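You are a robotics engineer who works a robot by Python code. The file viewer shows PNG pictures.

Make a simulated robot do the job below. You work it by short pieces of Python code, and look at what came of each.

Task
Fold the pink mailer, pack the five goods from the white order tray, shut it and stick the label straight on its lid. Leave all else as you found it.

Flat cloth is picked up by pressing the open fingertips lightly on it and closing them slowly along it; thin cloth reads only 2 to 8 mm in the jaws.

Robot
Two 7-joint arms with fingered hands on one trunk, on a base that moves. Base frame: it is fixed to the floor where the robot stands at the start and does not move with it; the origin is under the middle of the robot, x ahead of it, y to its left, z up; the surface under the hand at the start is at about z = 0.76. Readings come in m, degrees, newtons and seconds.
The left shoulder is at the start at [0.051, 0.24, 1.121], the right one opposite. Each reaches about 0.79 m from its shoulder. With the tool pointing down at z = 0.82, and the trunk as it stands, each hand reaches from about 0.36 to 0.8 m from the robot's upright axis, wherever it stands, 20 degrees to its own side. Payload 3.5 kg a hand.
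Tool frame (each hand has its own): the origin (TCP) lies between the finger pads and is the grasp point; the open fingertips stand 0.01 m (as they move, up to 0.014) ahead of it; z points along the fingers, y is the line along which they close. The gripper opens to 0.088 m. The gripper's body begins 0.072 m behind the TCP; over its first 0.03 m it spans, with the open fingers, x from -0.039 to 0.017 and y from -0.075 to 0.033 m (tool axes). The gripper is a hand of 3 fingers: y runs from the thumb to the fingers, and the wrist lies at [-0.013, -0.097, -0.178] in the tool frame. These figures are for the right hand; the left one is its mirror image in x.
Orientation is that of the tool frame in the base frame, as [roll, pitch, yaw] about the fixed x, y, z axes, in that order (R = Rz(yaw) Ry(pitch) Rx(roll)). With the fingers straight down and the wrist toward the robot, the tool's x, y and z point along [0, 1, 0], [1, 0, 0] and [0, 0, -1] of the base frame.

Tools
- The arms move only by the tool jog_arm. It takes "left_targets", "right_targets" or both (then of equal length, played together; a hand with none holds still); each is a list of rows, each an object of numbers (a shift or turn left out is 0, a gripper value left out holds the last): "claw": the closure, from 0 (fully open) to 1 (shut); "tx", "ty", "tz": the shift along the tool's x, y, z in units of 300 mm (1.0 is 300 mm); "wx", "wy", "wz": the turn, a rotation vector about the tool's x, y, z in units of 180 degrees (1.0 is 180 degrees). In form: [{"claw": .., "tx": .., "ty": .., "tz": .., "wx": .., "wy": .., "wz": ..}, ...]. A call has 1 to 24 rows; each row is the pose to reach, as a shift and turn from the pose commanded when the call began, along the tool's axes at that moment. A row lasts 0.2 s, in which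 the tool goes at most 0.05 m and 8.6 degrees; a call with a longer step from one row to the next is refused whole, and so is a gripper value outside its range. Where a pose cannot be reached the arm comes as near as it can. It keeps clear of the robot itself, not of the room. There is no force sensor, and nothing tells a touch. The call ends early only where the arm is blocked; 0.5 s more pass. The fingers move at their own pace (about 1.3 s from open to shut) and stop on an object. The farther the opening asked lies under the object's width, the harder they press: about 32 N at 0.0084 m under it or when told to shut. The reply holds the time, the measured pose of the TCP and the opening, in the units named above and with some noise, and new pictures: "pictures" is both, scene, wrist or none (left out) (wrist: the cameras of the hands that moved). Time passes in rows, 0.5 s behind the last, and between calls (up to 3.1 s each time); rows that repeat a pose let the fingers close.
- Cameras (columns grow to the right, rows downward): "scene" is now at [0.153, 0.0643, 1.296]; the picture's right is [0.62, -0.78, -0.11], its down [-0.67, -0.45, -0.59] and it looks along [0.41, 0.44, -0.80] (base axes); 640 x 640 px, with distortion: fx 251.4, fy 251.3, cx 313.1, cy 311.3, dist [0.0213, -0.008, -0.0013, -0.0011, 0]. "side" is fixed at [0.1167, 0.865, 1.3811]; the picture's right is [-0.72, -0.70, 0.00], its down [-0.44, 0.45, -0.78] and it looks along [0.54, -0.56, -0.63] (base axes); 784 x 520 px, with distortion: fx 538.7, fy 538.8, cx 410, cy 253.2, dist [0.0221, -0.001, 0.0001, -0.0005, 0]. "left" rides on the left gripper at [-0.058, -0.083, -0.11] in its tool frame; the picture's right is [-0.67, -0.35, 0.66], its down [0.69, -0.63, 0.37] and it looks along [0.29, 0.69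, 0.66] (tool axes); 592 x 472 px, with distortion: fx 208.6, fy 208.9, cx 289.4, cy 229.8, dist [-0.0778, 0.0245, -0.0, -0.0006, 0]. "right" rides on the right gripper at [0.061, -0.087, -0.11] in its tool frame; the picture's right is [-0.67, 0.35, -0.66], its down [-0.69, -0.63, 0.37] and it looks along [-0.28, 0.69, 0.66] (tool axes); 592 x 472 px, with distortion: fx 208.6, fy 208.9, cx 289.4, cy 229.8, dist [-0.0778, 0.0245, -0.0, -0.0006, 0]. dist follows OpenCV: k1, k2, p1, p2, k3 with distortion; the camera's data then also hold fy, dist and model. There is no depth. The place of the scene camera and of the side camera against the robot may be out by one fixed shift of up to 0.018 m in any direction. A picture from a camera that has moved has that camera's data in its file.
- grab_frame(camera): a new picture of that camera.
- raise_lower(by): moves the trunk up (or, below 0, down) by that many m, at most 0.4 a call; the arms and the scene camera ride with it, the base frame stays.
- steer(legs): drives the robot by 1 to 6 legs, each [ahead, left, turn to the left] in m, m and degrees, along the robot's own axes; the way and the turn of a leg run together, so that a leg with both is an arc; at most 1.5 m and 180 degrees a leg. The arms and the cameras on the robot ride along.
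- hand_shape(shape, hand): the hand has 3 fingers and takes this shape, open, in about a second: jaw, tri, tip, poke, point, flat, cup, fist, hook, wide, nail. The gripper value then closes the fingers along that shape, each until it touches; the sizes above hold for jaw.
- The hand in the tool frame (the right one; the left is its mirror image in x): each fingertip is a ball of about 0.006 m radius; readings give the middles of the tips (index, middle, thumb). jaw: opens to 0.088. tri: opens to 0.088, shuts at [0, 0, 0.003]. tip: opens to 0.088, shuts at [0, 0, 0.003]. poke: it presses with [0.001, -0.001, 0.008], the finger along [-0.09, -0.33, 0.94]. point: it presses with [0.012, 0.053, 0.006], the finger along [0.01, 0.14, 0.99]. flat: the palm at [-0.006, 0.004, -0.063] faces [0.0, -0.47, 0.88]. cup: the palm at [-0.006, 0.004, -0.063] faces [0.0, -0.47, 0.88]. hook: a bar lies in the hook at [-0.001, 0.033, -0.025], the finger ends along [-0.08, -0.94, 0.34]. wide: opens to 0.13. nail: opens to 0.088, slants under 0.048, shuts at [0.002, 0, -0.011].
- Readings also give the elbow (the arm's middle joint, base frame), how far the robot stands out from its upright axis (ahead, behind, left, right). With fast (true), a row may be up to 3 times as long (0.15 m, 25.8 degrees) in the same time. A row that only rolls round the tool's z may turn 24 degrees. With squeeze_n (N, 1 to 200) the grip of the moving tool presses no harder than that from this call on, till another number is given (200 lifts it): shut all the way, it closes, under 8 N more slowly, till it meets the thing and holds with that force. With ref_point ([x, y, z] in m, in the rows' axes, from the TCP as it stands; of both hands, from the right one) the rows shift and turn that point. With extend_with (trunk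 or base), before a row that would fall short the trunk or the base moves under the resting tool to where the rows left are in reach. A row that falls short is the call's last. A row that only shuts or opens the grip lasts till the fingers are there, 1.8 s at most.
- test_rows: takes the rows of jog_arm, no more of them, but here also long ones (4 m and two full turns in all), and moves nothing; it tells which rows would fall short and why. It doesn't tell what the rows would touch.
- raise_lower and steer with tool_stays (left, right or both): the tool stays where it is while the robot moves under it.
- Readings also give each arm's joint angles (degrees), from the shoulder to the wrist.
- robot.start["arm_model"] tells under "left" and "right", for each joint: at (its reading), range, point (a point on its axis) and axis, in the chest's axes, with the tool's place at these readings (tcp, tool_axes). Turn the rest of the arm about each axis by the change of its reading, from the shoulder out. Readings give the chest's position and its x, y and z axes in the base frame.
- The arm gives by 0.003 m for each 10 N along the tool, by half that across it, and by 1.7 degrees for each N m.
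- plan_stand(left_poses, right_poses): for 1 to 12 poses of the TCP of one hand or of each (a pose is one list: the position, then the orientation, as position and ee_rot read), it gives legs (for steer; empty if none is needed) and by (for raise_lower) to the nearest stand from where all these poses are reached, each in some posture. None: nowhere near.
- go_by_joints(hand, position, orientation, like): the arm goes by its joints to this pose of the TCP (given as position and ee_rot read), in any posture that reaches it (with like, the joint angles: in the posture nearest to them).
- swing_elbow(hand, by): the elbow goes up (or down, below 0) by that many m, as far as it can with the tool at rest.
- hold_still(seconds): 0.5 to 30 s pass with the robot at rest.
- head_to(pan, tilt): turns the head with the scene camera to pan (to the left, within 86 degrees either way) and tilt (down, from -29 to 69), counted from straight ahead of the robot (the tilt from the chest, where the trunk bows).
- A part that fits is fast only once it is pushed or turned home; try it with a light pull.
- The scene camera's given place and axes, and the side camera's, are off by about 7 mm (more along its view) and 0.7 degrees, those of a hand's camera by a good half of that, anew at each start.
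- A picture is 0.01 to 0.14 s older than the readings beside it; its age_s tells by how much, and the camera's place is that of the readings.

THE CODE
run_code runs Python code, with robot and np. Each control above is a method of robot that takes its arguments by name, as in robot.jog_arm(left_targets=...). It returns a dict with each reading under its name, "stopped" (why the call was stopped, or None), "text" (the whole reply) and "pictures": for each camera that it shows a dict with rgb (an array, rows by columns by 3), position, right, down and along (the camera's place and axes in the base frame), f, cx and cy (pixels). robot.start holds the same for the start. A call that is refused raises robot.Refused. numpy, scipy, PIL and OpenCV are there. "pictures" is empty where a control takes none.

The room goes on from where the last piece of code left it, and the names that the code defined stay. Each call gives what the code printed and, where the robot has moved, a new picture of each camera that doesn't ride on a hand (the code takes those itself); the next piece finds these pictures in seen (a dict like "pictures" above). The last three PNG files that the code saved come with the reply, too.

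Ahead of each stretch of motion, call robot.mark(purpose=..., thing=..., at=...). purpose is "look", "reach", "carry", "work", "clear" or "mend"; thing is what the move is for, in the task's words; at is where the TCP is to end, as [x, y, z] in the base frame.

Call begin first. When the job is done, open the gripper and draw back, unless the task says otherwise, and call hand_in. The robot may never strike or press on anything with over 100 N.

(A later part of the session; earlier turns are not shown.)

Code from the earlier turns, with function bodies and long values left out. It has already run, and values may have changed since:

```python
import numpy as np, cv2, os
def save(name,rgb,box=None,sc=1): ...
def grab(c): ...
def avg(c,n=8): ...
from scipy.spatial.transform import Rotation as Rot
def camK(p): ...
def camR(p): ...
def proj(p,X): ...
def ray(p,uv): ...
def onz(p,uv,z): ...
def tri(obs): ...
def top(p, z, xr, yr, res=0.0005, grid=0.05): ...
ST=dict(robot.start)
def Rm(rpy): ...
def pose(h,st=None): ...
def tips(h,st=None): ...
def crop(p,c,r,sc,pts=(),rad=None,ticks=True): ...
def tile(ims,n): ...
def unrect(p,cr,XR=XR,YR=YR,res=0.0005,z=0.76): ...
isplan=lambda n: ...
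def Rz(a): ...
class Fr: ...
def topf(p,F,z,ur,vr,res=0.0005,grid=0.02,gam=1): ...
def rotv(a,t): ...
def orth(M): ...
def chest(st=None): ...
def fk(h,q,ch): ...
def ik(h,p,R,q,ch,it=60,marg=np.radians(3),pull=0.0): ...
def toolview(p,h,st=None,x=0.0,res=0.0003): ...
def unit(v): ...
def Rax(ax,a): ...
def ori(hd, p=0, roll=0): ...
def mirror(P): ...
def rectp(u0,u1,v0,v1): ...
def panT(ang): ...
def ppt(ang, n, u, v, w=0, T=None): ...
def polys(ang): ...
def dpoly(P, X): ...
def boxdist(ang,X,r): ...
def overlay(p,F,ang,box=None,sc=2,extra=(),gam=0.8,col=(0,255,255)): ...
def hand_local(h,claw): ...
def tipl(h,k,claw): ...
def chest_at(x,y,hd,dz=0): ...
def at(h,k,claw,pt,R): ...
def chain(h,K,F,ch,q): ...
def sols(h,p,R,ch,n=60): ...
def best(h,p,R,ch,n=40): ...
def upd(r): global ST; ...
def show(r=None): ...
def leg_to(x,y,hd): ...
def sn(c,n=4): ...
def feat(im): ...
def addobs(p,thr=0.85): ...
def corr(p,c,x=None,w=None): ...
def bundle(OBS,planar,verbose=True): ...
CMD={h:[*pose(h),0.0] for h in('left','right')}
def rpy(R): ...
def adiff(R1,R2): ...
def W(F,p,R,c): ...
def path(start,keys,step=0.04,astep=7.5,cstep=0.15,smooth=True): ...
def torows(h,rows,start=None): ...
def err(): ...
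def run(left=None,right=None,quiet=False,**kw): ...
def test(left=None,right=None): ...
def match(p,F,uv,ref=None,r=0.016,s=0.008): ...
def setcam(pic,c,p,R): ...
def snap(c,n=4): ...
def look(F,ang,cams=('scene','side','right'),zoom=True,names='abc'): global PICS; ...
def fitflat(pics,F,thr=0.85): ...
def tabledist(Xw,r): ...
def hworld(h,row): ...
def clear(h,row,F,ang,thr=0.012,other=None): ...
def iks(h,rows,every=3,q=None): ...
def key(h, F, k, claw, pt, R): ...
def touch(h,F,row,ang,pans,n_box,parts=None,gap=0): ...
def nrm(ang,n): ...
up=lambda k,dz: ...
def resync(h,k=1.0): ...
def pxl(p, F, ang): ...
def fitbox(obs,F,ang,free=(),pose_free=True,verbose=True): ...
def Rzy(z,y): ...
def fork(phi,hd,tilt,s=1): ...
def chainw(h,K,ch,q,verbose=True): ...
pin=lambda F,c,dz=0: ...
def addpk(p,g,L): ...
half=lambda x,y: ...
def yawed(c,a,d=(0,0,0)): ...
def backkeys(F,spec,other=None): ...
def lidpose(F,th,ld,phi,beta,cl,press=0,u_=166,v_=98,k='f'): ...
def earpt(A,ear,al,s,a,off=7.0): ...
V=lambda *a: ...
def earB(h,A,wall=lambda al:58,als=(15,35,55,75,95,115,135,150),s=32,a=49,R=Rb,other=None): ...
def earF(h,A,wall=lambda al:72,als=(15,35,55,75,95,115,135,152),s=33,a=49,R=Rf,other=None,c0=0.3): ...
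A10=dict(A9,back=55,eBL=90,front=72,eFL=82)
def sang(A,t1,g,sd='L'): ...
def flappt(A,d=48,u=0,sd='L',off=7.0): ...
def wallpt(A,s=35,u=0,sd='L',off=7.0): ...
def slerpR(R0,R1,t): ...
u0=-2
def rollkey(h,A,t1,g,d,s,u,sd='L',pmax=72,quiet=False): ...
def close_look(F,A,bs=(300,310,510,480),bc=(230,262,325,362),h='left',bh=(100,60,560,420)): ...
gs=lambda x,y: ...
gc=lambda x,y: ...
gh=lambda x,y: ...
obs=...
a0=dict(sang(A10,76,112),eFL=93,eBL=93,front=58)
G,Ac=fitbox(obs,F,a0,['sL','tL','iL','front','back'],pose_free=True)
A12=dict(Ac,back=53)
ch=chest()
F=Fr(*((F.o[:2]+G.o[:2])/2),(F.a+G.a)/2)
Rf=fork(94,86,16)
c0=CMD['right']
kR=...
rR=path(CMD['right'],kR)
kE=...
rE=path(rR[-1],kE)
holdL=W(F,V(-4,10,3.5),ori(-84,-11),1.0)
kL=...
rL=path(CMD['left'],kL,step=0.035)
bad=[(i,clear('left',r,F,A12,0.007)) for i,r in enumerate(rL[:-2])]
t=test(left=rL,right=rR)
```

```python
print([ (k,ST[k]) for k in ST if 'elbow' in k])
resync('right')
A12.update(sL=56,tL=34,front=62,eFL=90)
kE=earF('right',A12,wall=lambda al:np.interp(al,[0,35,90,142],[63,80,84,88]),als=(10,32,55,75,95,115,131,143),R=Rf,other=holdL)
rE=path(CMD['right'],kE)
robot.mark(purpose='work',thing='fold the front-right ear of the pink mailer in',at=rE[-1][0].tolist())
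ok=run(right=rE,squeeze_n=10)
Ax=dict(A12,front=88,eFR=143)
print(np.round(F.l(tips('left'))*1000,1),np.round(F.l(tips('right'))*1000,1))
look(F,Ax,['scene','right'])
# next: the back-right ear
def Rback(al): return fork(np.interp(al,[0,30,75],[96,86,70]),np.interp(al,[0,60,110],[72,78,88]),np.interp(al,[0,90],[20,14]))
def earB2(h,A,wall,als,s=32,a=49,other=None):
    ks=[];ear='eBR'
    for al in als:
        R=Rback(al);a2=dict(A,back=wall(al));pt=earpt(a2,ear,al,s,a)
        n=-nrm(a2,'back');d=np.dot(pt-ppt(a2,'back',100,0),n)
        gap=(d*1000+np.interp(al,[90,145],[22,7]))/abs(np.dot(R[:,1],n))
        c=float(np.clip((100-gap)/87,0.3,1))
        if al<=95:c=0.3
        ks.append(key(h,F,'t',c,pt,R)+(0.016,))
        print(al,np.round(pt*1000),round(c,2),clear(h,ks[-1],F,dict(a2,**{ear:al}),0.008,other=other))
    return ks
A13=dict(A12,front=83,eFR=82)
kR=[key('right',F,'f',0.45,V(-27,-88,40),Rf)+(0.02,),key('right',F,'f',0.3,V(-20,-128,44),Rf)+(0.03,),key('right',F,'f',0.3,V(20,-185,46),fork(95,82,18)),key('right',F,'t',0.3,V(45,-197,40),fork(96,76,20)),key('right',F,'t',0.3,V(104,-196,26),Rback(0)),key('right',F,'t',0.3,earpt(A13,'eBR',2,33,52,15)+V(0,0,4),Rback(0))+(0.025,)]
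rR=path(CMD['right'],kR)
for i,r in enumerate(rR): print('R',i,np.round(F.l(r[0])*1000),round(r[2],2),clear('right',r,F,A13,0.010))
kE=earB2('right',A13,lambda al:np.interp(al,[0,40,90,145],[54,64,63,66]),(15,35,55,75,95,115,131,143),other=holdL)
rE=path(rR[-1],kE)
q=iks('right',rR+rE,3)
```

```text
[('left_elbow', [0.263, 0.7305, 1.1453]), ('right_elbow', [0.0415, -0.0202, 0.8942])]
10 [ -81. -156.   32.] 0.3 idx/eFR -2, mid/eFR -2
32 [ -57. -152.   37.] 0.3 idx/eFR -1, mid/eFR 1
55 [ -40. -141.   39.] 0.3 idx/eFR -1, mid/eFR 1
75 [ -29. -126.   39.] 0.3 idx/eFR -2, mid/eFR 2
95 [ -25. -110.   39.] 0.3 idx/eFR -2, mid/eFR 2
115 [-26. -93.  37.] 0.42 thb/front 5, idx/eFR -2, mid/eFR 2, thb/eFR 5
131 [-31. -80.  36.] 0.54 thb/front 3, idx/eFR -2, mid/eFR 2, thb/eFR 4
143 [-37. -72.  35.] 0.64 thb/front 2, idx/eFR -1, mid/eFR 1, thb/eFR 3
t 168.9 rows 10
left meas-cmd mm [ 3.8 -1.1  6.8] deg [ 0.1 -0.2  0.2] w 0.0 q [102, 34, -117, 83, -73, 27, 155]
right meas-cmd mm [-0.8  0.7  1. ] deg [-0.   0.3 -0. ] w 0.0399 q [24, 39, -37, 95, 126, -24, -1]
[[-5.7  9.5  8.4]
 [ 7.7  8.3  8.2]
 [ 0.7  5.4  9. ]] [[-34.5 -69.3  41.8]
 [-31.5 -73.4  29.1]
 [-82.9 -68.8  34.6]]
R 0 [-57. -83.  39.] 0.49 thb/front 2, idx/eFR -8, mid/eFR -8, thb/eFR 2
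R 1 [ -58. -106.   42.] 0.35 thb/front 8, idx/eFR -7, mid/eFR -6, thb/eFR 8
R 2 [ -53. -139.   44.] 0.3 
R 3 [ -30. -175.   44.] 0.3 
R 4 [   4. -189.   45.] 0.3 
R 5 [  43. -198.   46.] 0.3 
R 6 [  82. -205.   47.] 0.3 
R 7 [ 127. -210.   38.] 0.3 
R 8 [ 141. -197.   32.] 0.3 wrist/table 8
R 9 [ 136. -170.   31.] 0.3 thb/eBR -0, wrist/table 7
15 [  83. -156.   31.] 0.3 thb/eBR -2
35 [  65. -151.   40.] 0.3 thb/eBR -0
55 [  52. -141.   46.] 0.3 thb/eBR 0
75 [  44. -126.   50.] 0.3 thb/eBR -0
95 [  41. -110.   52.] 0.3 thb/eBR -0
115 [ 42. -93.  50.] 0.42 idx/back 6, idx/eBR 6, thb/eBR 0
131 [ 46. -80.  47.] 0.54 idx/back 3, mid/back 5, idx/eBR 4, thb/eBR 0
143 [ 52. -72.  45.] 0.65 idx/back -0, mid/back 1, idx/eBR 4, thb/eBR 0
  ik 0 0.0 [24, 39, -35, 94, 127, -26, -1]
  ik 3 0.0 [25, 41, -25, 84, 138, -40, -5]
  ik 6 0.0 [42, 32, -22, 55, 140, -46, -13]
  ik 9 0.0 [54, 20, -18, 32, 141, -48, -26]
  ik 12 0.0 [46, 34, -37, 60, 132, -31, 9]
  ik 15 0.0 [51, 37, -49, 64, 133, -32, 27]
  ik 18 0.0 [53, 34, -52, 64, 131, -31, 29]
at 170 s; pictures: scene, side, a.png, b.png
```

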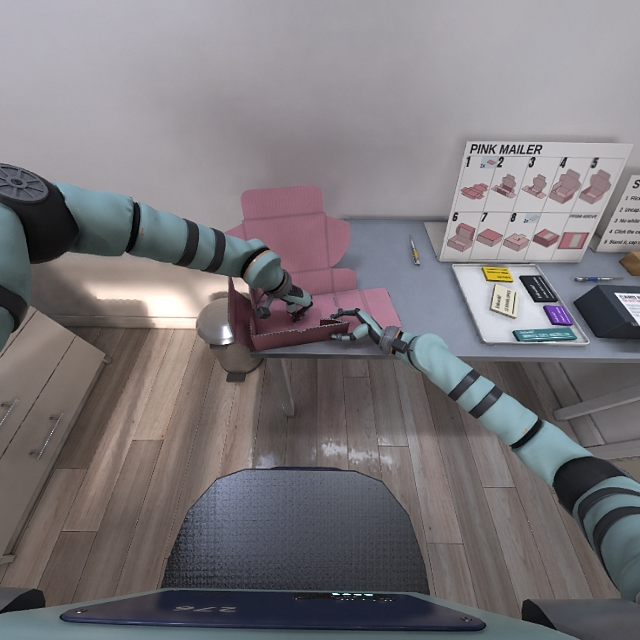

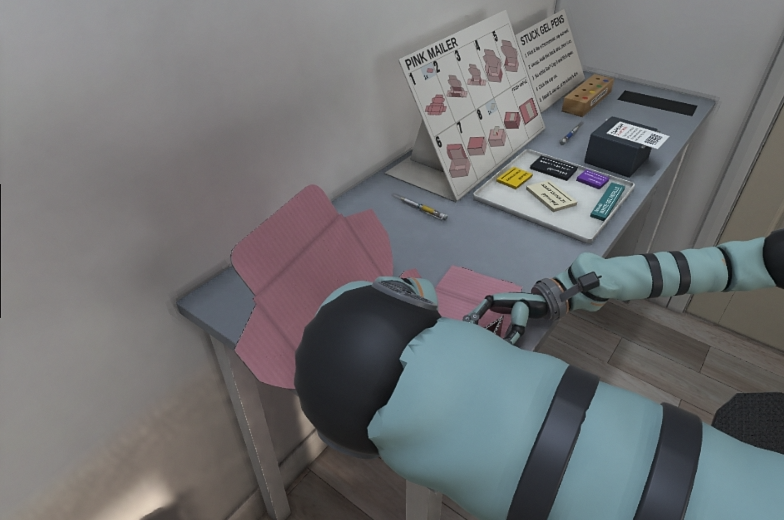

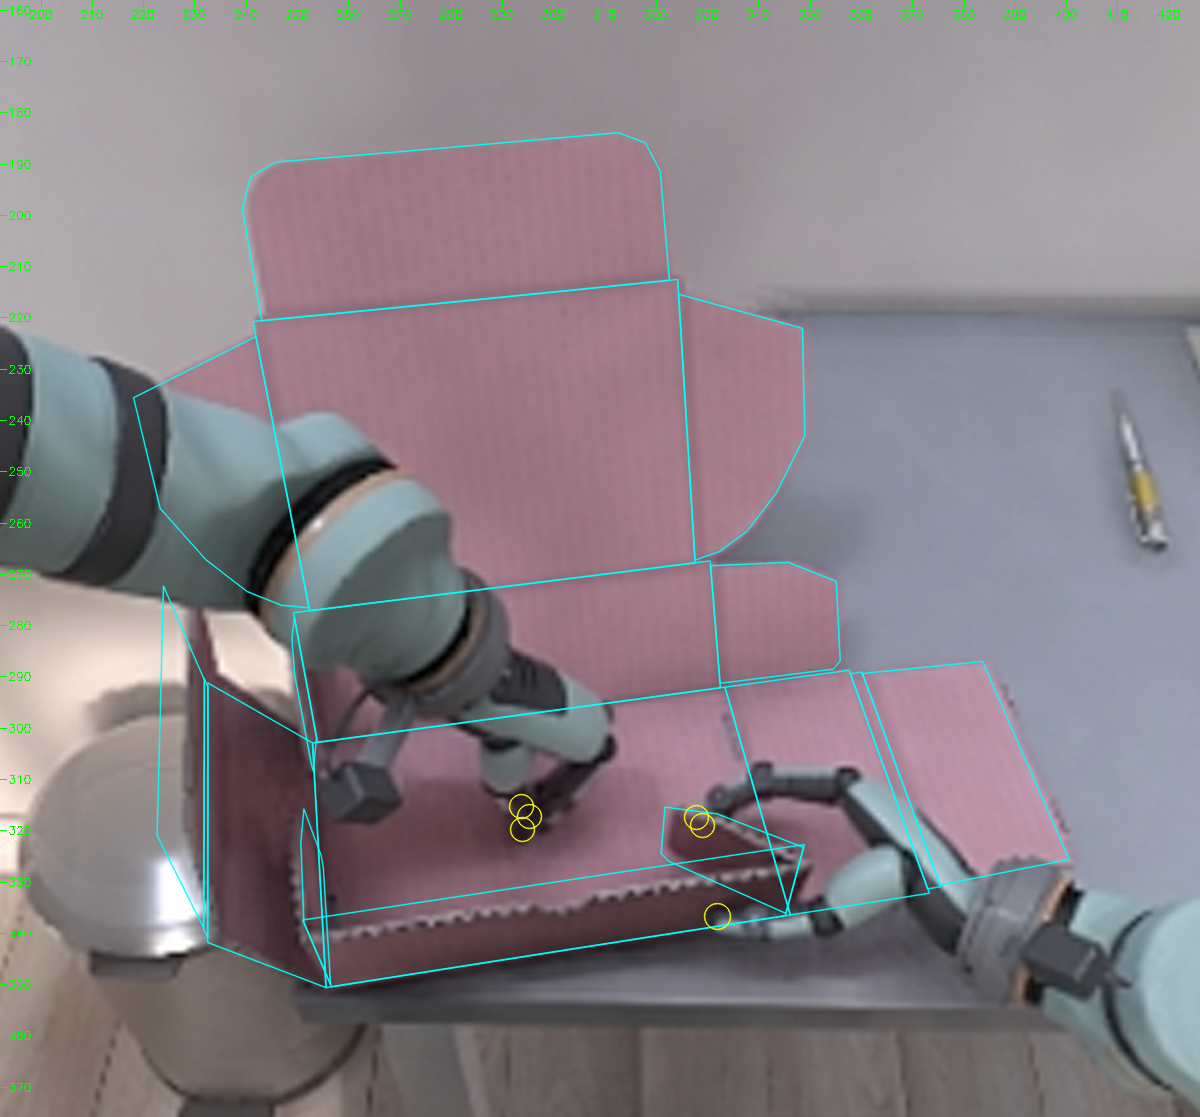

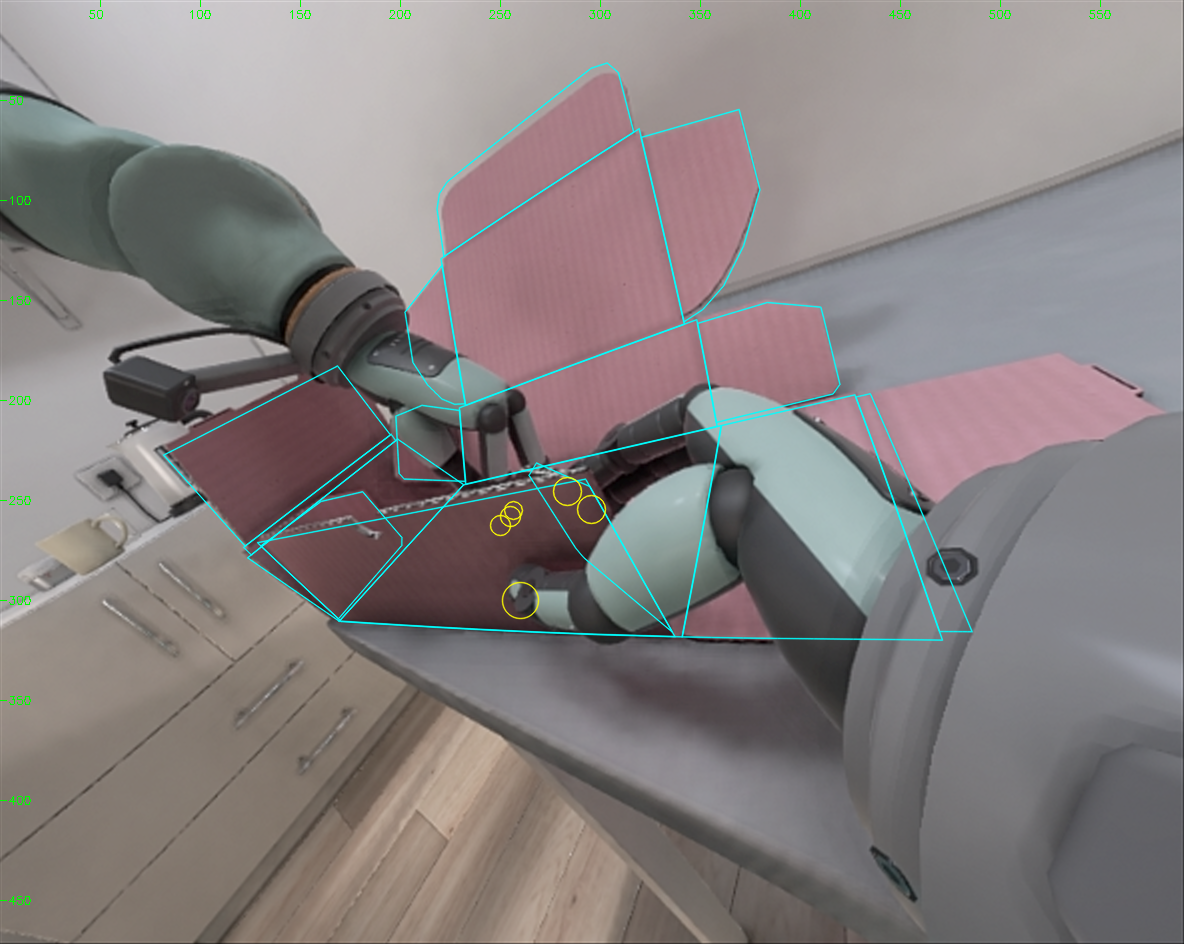

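```python
A12.update(sL=60,tL=36);A13=dict(A12,front=84,eFR=82)
def Rback(al): return fork(np.interp(al,[0,30,75],[93,85,70]),np.interp(al,[0,60,110],[68,77,88]),np.interp(al,[0,90],[22,14]))
kR=[key('right',F,'t',0.56,V(-76.5,-70,35),Rf)+(0.012,),key('right',F,'t',0.42,V(-77,-90,36),Rf)+(0.02,),key('right',F,'f',0.3,V(-8,-135,44),Rf)+(0.03,),key('right',F,'f',0.3,V(35,-185,46),fork(94,80,19)),key('right',F,'t',0.3,V(55,-197,40),fork(93,73,21)),key('right',F,'t',0.3,V(108,-192,28),Rback(0)),key('right',F,'t',0.3,earpt(A13,'eBR',2,35,52,19)+V(0,0,6),Rback(0))+(0.025,)]
rR=path(CMD['right'],kR)
for i,r in enumerate(rR): print('R',i,np.round(F.l(r[0])*1000),round(r[2],2),clear('right',r,F,A13,0.010))
kE=earB2('right',A13,lambda al:np.interp(al,[0,40,90,145],[54,64,63,66]),(15,35,55,75,95,115,131,143),other=holdL)
rE=path(rR[-1],kE)
q=iks('right',rR+rE,3)
t=test(right=rR+rE)
if 'every row' in t['text']:
    robot.mark(purpose='reach',thing='back-right ear of the pink mailer',at=rR[-1][0].tolist())
    ok=run(right=rR)
    print(np.round(F.l(tips('left'))*1000,1),np.round(F.l(tips('right'))*1000,1))
    look(F,A13,['scene','right'])
```

```text
R 0 [-48. -77.  38.] 0.51 thb/front -7, idx/eFR -8, mid/eFR -8, thb/eFR -7
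R 1 [ -45. -100.   40.] 0.39 thb/front -6, idx/eFR -7, mid/eFR -5, thb/eFR -6
R 2 [ -46. -130.   43.] 0.3 idx/eFR 5, mid/eFR 8
R 3 [ -29. -161.   44.] 0.3 
R 4 [   5. -184.   45.] 0.3 
R 5 [  42. -195.   45.] 0.3 
R 6 [  80. -205.   46.] 0.3 
R 7 [ 123. -210.   41.] 0.3 
R 8 [ 144. -198.   34.] 0.3 
R 9 [ 140. -172.   31.] 0.3 thb/eBR 1
15 [  83. -156.   31.] 0.3 thb/eBR -3
35 [  65. -151.   40.] 0.3 thb/eBR 0
55 [  52. -141.   46.] 0.3 thb/eBR 0
75 [  44. -126.   50.] 0.3 thb/eBR -0
95 [  41. -110.   52.] 0.3 thb/eBR 0
115 [ 42. -93.  50.] 0.42 idx/back 6, idx/eBR 6, thb/eBR 0
131 [ 46. -80.  47.] 0.54 idx/back 3, mid/back 5, idx/eBR 4, thb/eBR 0
143 [ 52. -72.  45.] 0.65 idx/back -0, mid/back 1, idx/eBR 4, thb/eBR 0
  ik 0 0.0 [26, 38, -36, 92, 127, -26, -1]
  ik 3 0.0 [25, 41, -27, 85, 136, -37, -4]
  ik 6 0.1 [41, 33, -25, 60, 136, -40, -9]
  ik 9 0.0 [50, 22, -21, 41, 135, -37, -21]
  ik 12 0.0 [46, 35, -38, 62, 130, -27, 9]
  ik 15 0.0 [51, 38, -49, 64, 133, -31, 27]
  ik 18 0.0 [53, 34, -52, 64, 132, -31, 28]
every row is in reach
right fingertips at the last pose, as now bent (base frame): [[0.535, 0.454, 0.797], [0.535, 0.45, 0.784], [0.503, 0.446, 0.805]]
t 172.7 rows 10
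left meas-cmd mm [4.1 0.4 5.4] deg [-0.  -0.2  0.2] w 0.0 q [102, 34, -117, 83, -73, 27, 155]
right meas-cmd mm [-0.8 -0.5 -1.5] deg [-0.1 -0.1  0.1] w 0.0593 q [48, 22, -20, 44, 132, -36, -19]
[[-4.4 15.1  9.6]
 [ 9.  10.9  6.8]
 [ 1.1  4.1  8.1]] [[ 172.8 -178.1   39.6]
 [ 174.1 -184.5   28.6]
 [ 104.7 -158.2   22.3]]
at 173 s; pictures: scene, side, a.png, b.png
```

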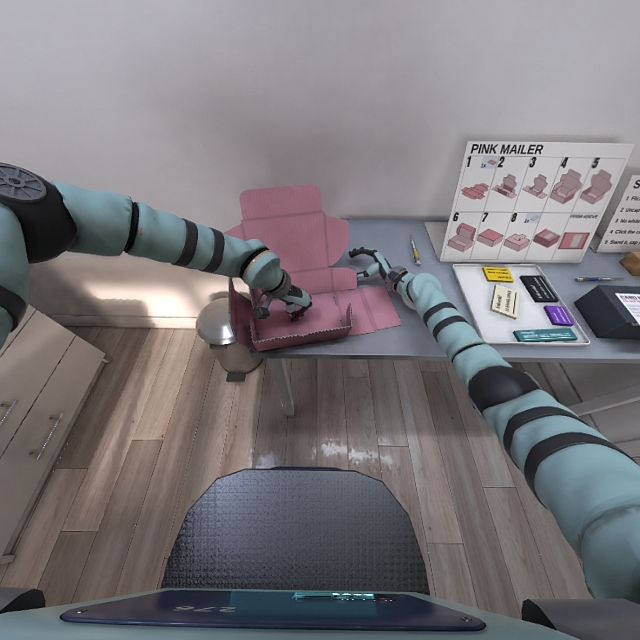

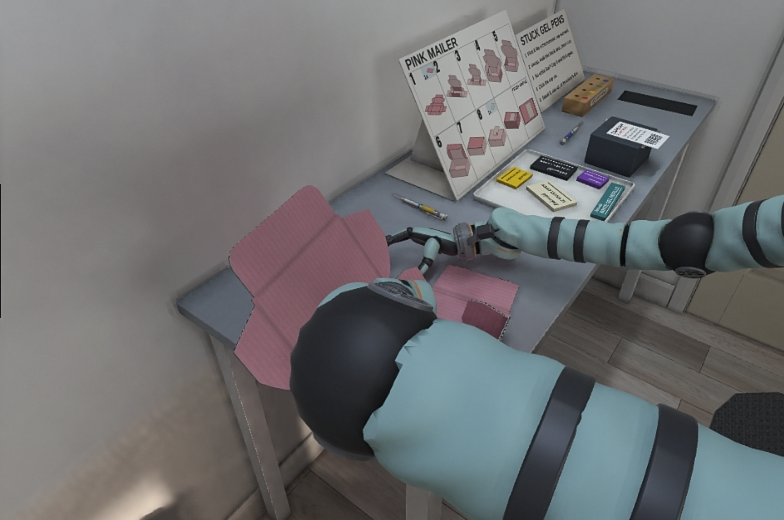

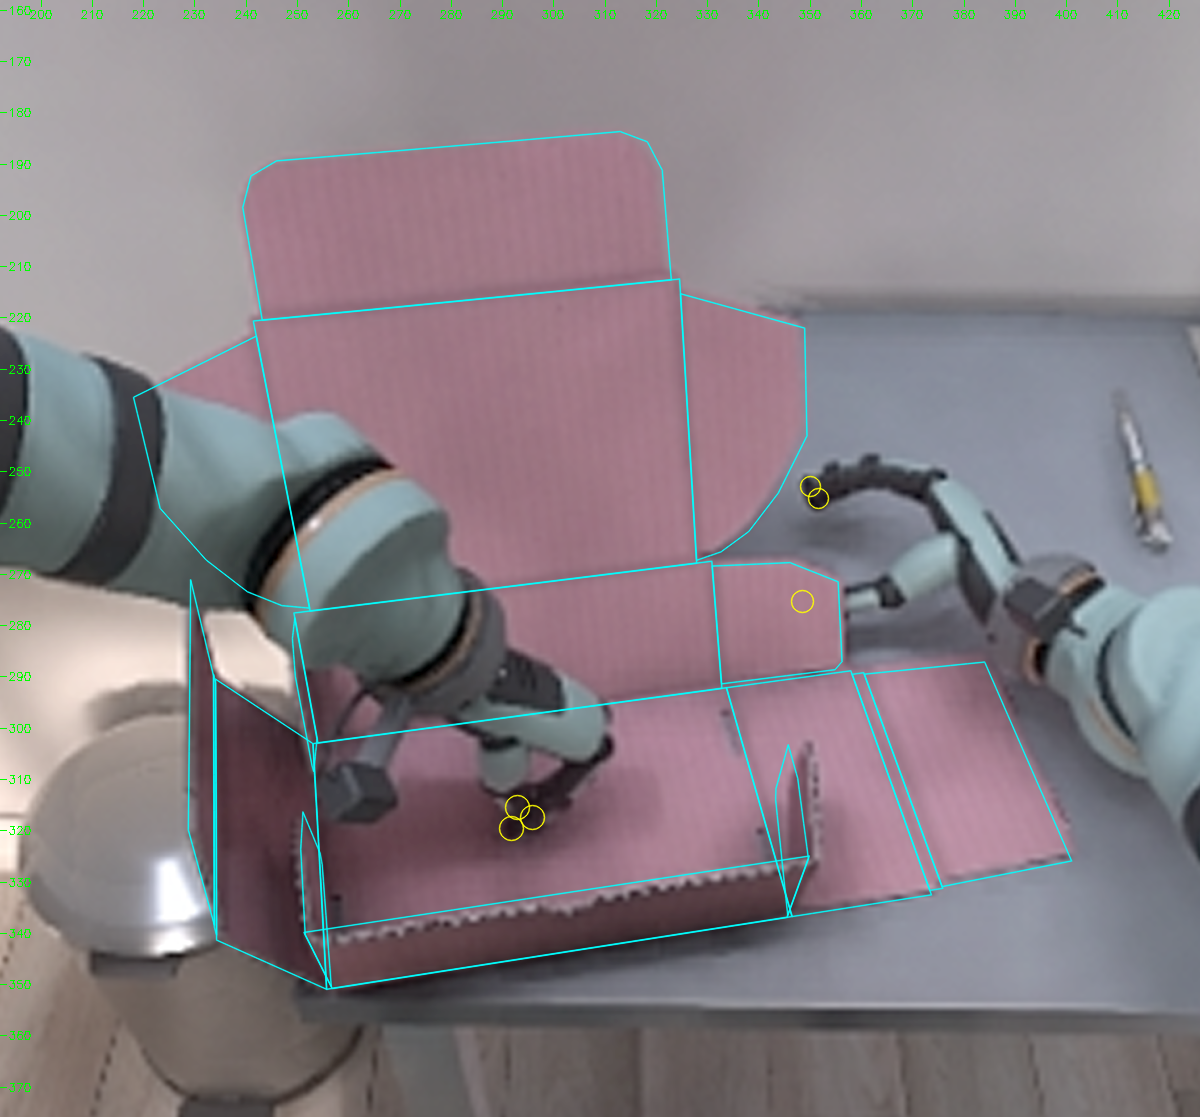

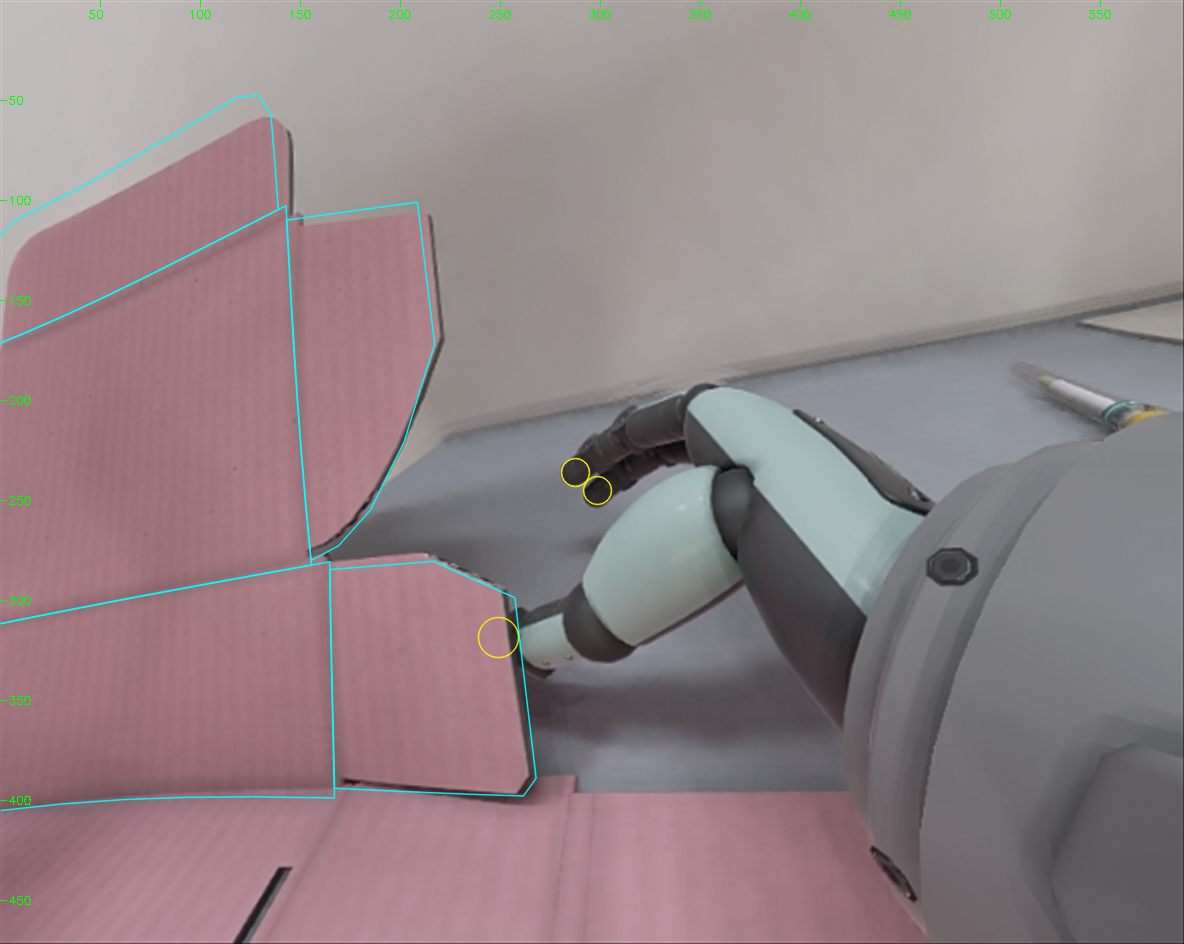

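```python
A13.update(front=81,eFR=73)
kE=earB2('right',A13,lambda al:np.interp(al,[0,40,90,145],[54,64,64,68]),(15,35,55,75,95,115,132,147),other=holdL)
rE=path(CMD['right'],kE)
robot.mark(purpose='work',thing='fold the back-right ear of the pink mailer in',at=rE[-1][0].tolist())
ok=run(right=rE)
Ax=dict(A13,back=66,eBR=147)
print(np.round(F.l(tips('left'))*1000,1),np.round(F.l(tips('right'))*1000,1))
look(F,Ax,['scene','right'])
```

```text
15 [  83. -156.   31.] 0.3 thb/eBR -3
35 [  65. -151.   40.] 0.3 thb/eBR 0
55 [  52. -141.   46.] 0.3 thb/eBR -0
75 [  44. -126.   50.] 0.3 thb/eBR -0
95 [  40. -110.   51.] 0.3 thb/eBR 0
115 [ 40. -93.  50.] 0.42 idx/back 7, idx/eBR 7, thb/eBR -0
132 [ 45. -79.  46.] 0.55 idx/back 3, mid/back 4, idx/eBR 4, thb/eBR -0
147 [ 52. -70.  43.] 0.69 idx/back -0, mid/back 0, idx/eBR 4, thb/eBR -0
t 175.1 rows 10
left meas-cmd mm [ 4.1 -0.1  5.4] deg [-0.  -0.2  0.2] w 0.0 q [102, 34, -117, 84, -73, 27, 155]
right meas-cmd mm [-2.2 -1.4  0.9] deg [-0. -0. -0.] w 0.0372 q [53, 36, -53, 67, 131, -29, 30]
[[-5.  12.5 10.1]
 [ 9.1 11.8  7.4]
 [ 2.5  2.9  8.4]] [[ 93.  -73.2  34.4]
 [ 90.9 -77.7  20.4]
 [ 48.4 -70.8  44.6]]
at 176 s; pictures: scene, side, a.png, b.png
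```

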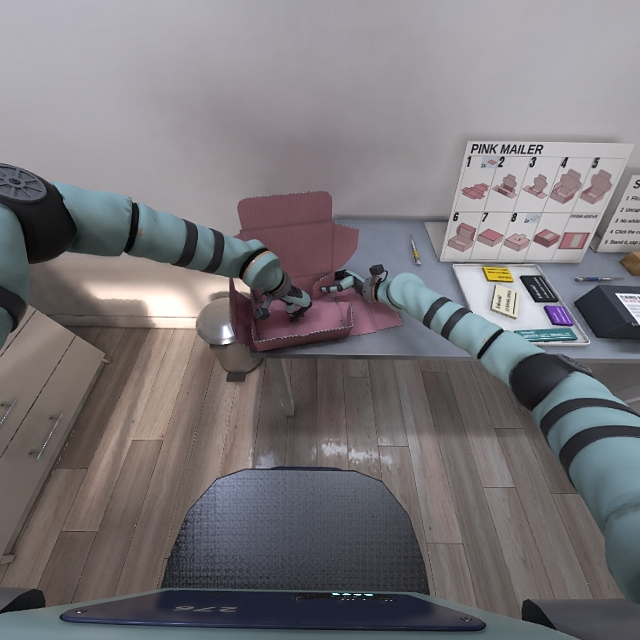

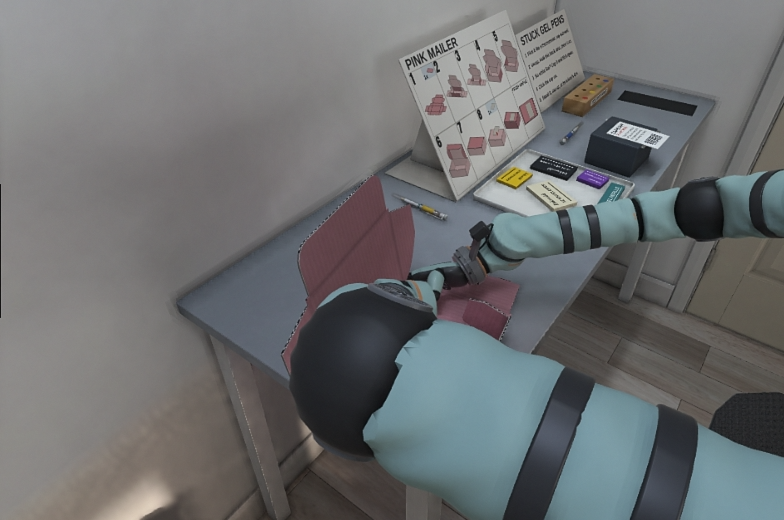

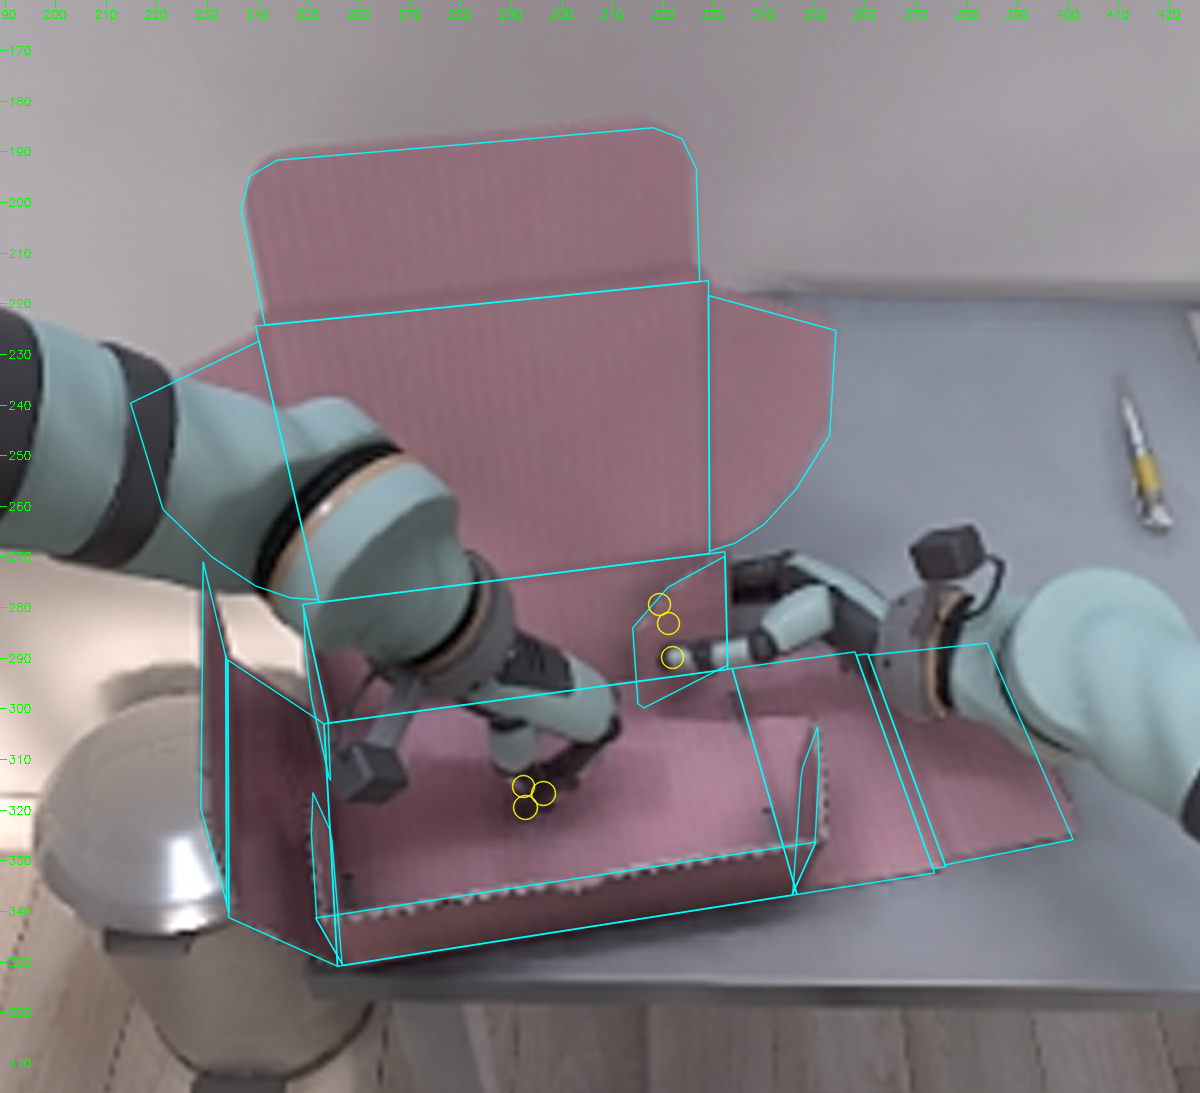

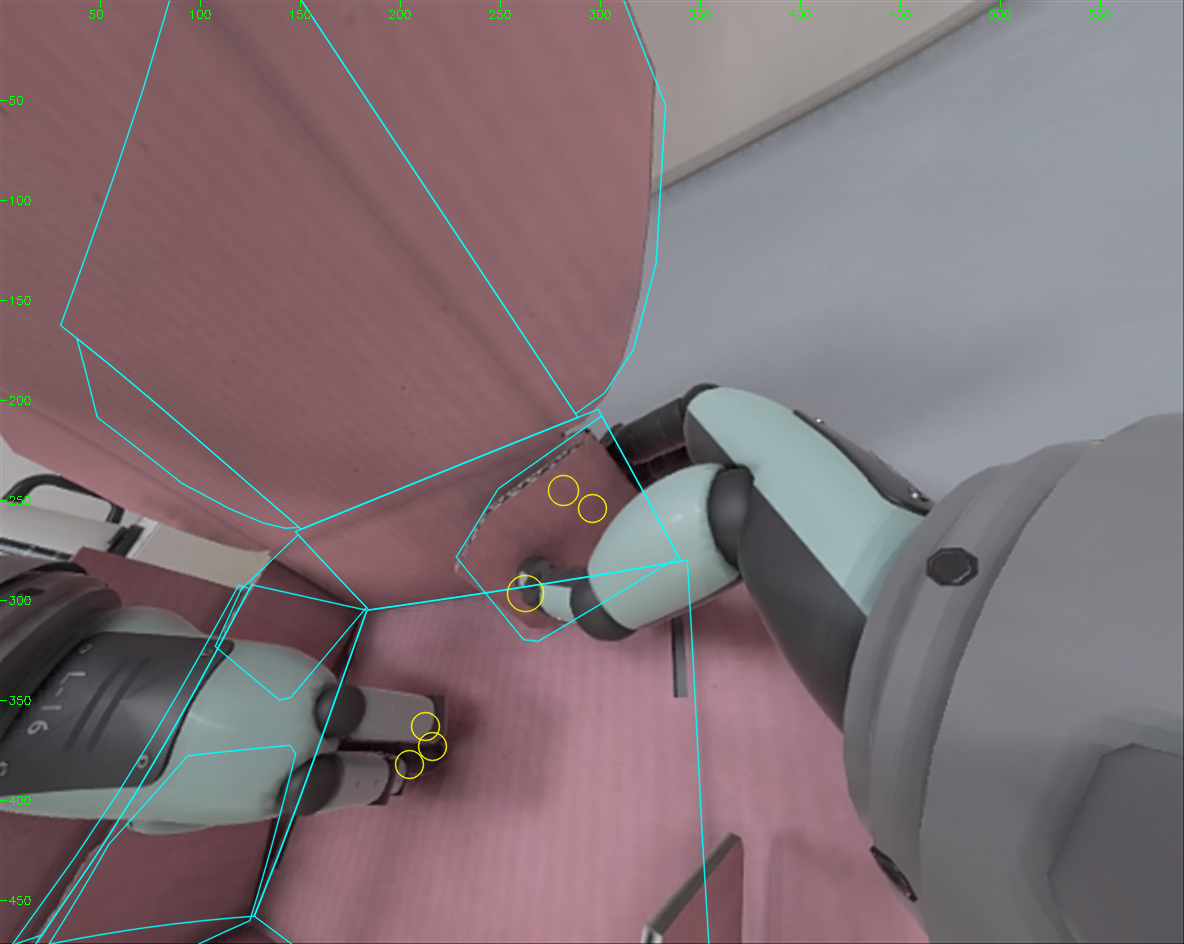

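```python
def twopt(h,pt,pf,zdir):
    """hand pose with the thumb tip at pt and the finger tips' middle at pf (box frame); zdir: wish for tool z"""
    D=pf-pt;L=np.linalg.norm(D)*1000;c=float(np.clip((99.5-L)/86.5,0,1))
    R=Rzy(np.array(zdir,float)-np.dot(zdir,unit(D))*unit(D),D)
    d=tipl(h,'f',c)-tipl(h,'t',c);R=R@Rot.align_vectors([[0,1,0]],[unit(d)])[0].as_matrix()
    return key(h,F,'t',c,pt,R)
A14=dict(A13,back=88,eBR=82,lid=5,eBL=91)
for pt,pf,zd in [((20,-124,8),(80,-97,38),(0,.85,-.53)),((24,-124,8),(80,-96,36),(0,.8,-.6)),((20,-126,8),(80,-96,34),(-.15,.8,-.55)),((15,-124,8),(80,-97,42),(0,.85,-.53))]:
    k=twopt('right',V(*pt),V(*pf),zd)
    print(pt,pf,round(k[2],2),np.round(F.R.T@k[1],2).T.tolist(),clear('right',k,F,A14,0.014))
    print('   tips',[np.round(F.l(k[0]+k[1]@tipl('right',t_,k[2]))*1000).tolist() for t_ in 'imt'])
    iks('right',[k])
print(clear('left',holdL,F,A14,0.02))
```

```text
(20, -124, 8) (80, -97, 38) 0.31 [[-0.57, 0.43, 0.7], [0.82, 0.37, 0.44], [-0.07, 0.82, -0.57]] thb/floor 9, idx/back -4, mid/back 6, idx/lid 10, idx/eBR -4, mid/eBR 8, thb/eBR 3, idx/wR 6, palm/wR 11, thb/sR 0, thb/table 2
   tips [[76.0, -94.0, 43.0], [84.0, -100.0, 33.0], [20.0, -124.0, 8.0]]
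  ik 0 0.0 [50, 24, -25, 44, 143, -72, -34]
(24, -124, 8) (80, -96, 36) 0.36 [[-0.6, 0.48, 0.64], [0.8, 0.41, 0.44], [-0.06, 0.77, -0.63]] thb/floor 9, idx/back -4, mid/back 6, idx/lid 9, idx/eBR -4, mid/eBR 8, thb/eBR 3, idx/wR 3, palm/wR 5, thb/sR 0, thb/table 2
   tips [[76.0, -93.0, 41.0], [84.0, -99.0, 31.0], [24.0, -124.0, 8.0]]
  ik 0 0.0 [50, 25, -27, 47, 139, -69, -34]
(20, -126, 8) (80, -96, 34) 0.32 [[-0.55, 0.4, 0.73], [0.82, 0.42, 0.39], [-0.15, 0.82, -0.56]] thb/floor 11, idx/back -3, mid/back 6, idx/lid 13, idx/eBR -2, mid/eBR 8, thb/eBR 5, idx/wR 10, palm/wR 13, thb/sR 0, thb/table 2
   tips [[76.0, -94.0, 39.0], [84.0, -98.0, 29.0], [20.0, -126.0, 8.0]]
  ik 0 0.0 [55, 22, -27, 35, 146, -79, -32]
(15, -124, 8) (80, -97, 42) 0.25 [[-0.57, 0.43, 0.7], [0.82, 0.34, 0.46], [-0.04, 0.83, -0.55]] thb/floor 9, idx/back -5, mid/back 6, idx/lid 7, idx/eBR -5, mid/eBR 8, thb/eBR 2, idx/wR 4, palm/wR 12, thb/sR 0, thb/table 2
   tips [[76.0, -94.0, 47.0], [84.0, -100.0, 37.0], [15.0, -124.0, 8.0]]
  ik 0 0.0 [48, 24, -24, 47, 142, -70, -35]
idx/floor -7, mid/floor -7, thb/floor -6, wrist/lid 9, wrist/tuck 9, wrist/wL 14, idx/table -7, mid/table -7, thb/table -4
at 176 s; pictures: none, as the robot has not moved
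```

```python
zd=(-0.03,.85,-.53)
steps=[((40,-88,47),(93,-80,31),(0,.95,-.3),dict(back=68,eBR=120)),((30,-113,40),(91,-92,35),(0,.9,-.42),dict(back=73,eBR=90)),((24,-126,22),(87,-97,37),zd,dict(back=82,eBR=84)),((23,-125,10),(84.5,-97,39),zd,dict(back=86,eBR=84))]
kR=[]
for pt,pf,z_,a in steps:
    k=twopt('right',V(*pt),V(*pf),z_);kR.append(k+(0.016,));print(round(k[2],2),clear('right',k,F,dict(A14,**a),0.007))
kC=twopt('right',V(23,-125,8),V(83.3,-97,39),zd);kC=up(kC,-0.0045);kR.append(kC+(0.006,))
print(round(kC[2],2),clear('right',kC,F,A14,0.007))
rR=path(CMD['right'],kR,cstep=0.12)
q=iks('right',rR,2);t=test(right=rR)
if 'every row' in t['text']:
    robot.mark(purpose='work',thing='hold the pink mailer down and prop its back wall upright',at=rR[-1][0].tolist())
    ok=run(right=rR,squeeze_n=200)
    print(np.round(F.l(tips('left'))*1000,1),np.round(F.l(tips('right'))*1000,1))
    look(F,A14,['scene','right','left'])
```

```text
0.5 idx/back 1, mid/back 4, thb/eBR -1
0.4 idx/back -0, mid/back 5, idx/eBR 4, thb/eBR -1
0.33 idx/back 0, idx/eBR 1, thb/eBR 7, idx/wR 7, palm/wR 7
0.3 idx/back -1, idx/eBR -1, thb/eBR 6, idx/wR 6, thb/sR 2, thb/table 4
0.3 idx/back -0, idx/eBR -0, thb/eBR 4, thb/sR -4, thb/table -2
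  ik 0 0.0 [53, 31, -47, 57, 138, -45, 22]
  ik 2 0.0 [58, 26, -42, 41, 146, -66, 10]
  ik 4 0.0 [61, 25, -39, 33, 147, -76, -2]
  ik 6 0.0 [58, 26, -36, 39, 145, -73, -17]
  ik 8 0.1 [53, 24, -29, 40, 147, -73, -34]
  ik 9 0.0 [53, 23, -28, 37, 148, -75, -38]
every row is in reach
right fingertips at the last pose, as now bent (base frame): [[0.518, 0.418, 0.79], [0.529, 0.417, 0.782], [0.504, 0.4, 0.775]]
t 178.3 rows 10
left meas-cmd mm [ 1.7 -0.9  5.2] deg [-0.1 -0.4  0.1] w 0.0 q [102, 34, -117, 83, -73, 27, 155]
right meas-cmd mm [-1.6 -1.2  3.5] deg [-0.  -0.2 -0.1] w 0.0595 q [51, 22, -22, 40, 142, -76, -34]
[[-7.6 16.1 10.3]
 [ 6.5 14.2 10.2]
 [-0.8 -1.2  9.3]] [[  80.   -92.5   45.5]
 [  85.7 -100.    33. ]
 [  20.1 -123.    10.3]]
at 180 s; pictures: scene, side, a.png, b.png, c.png
```

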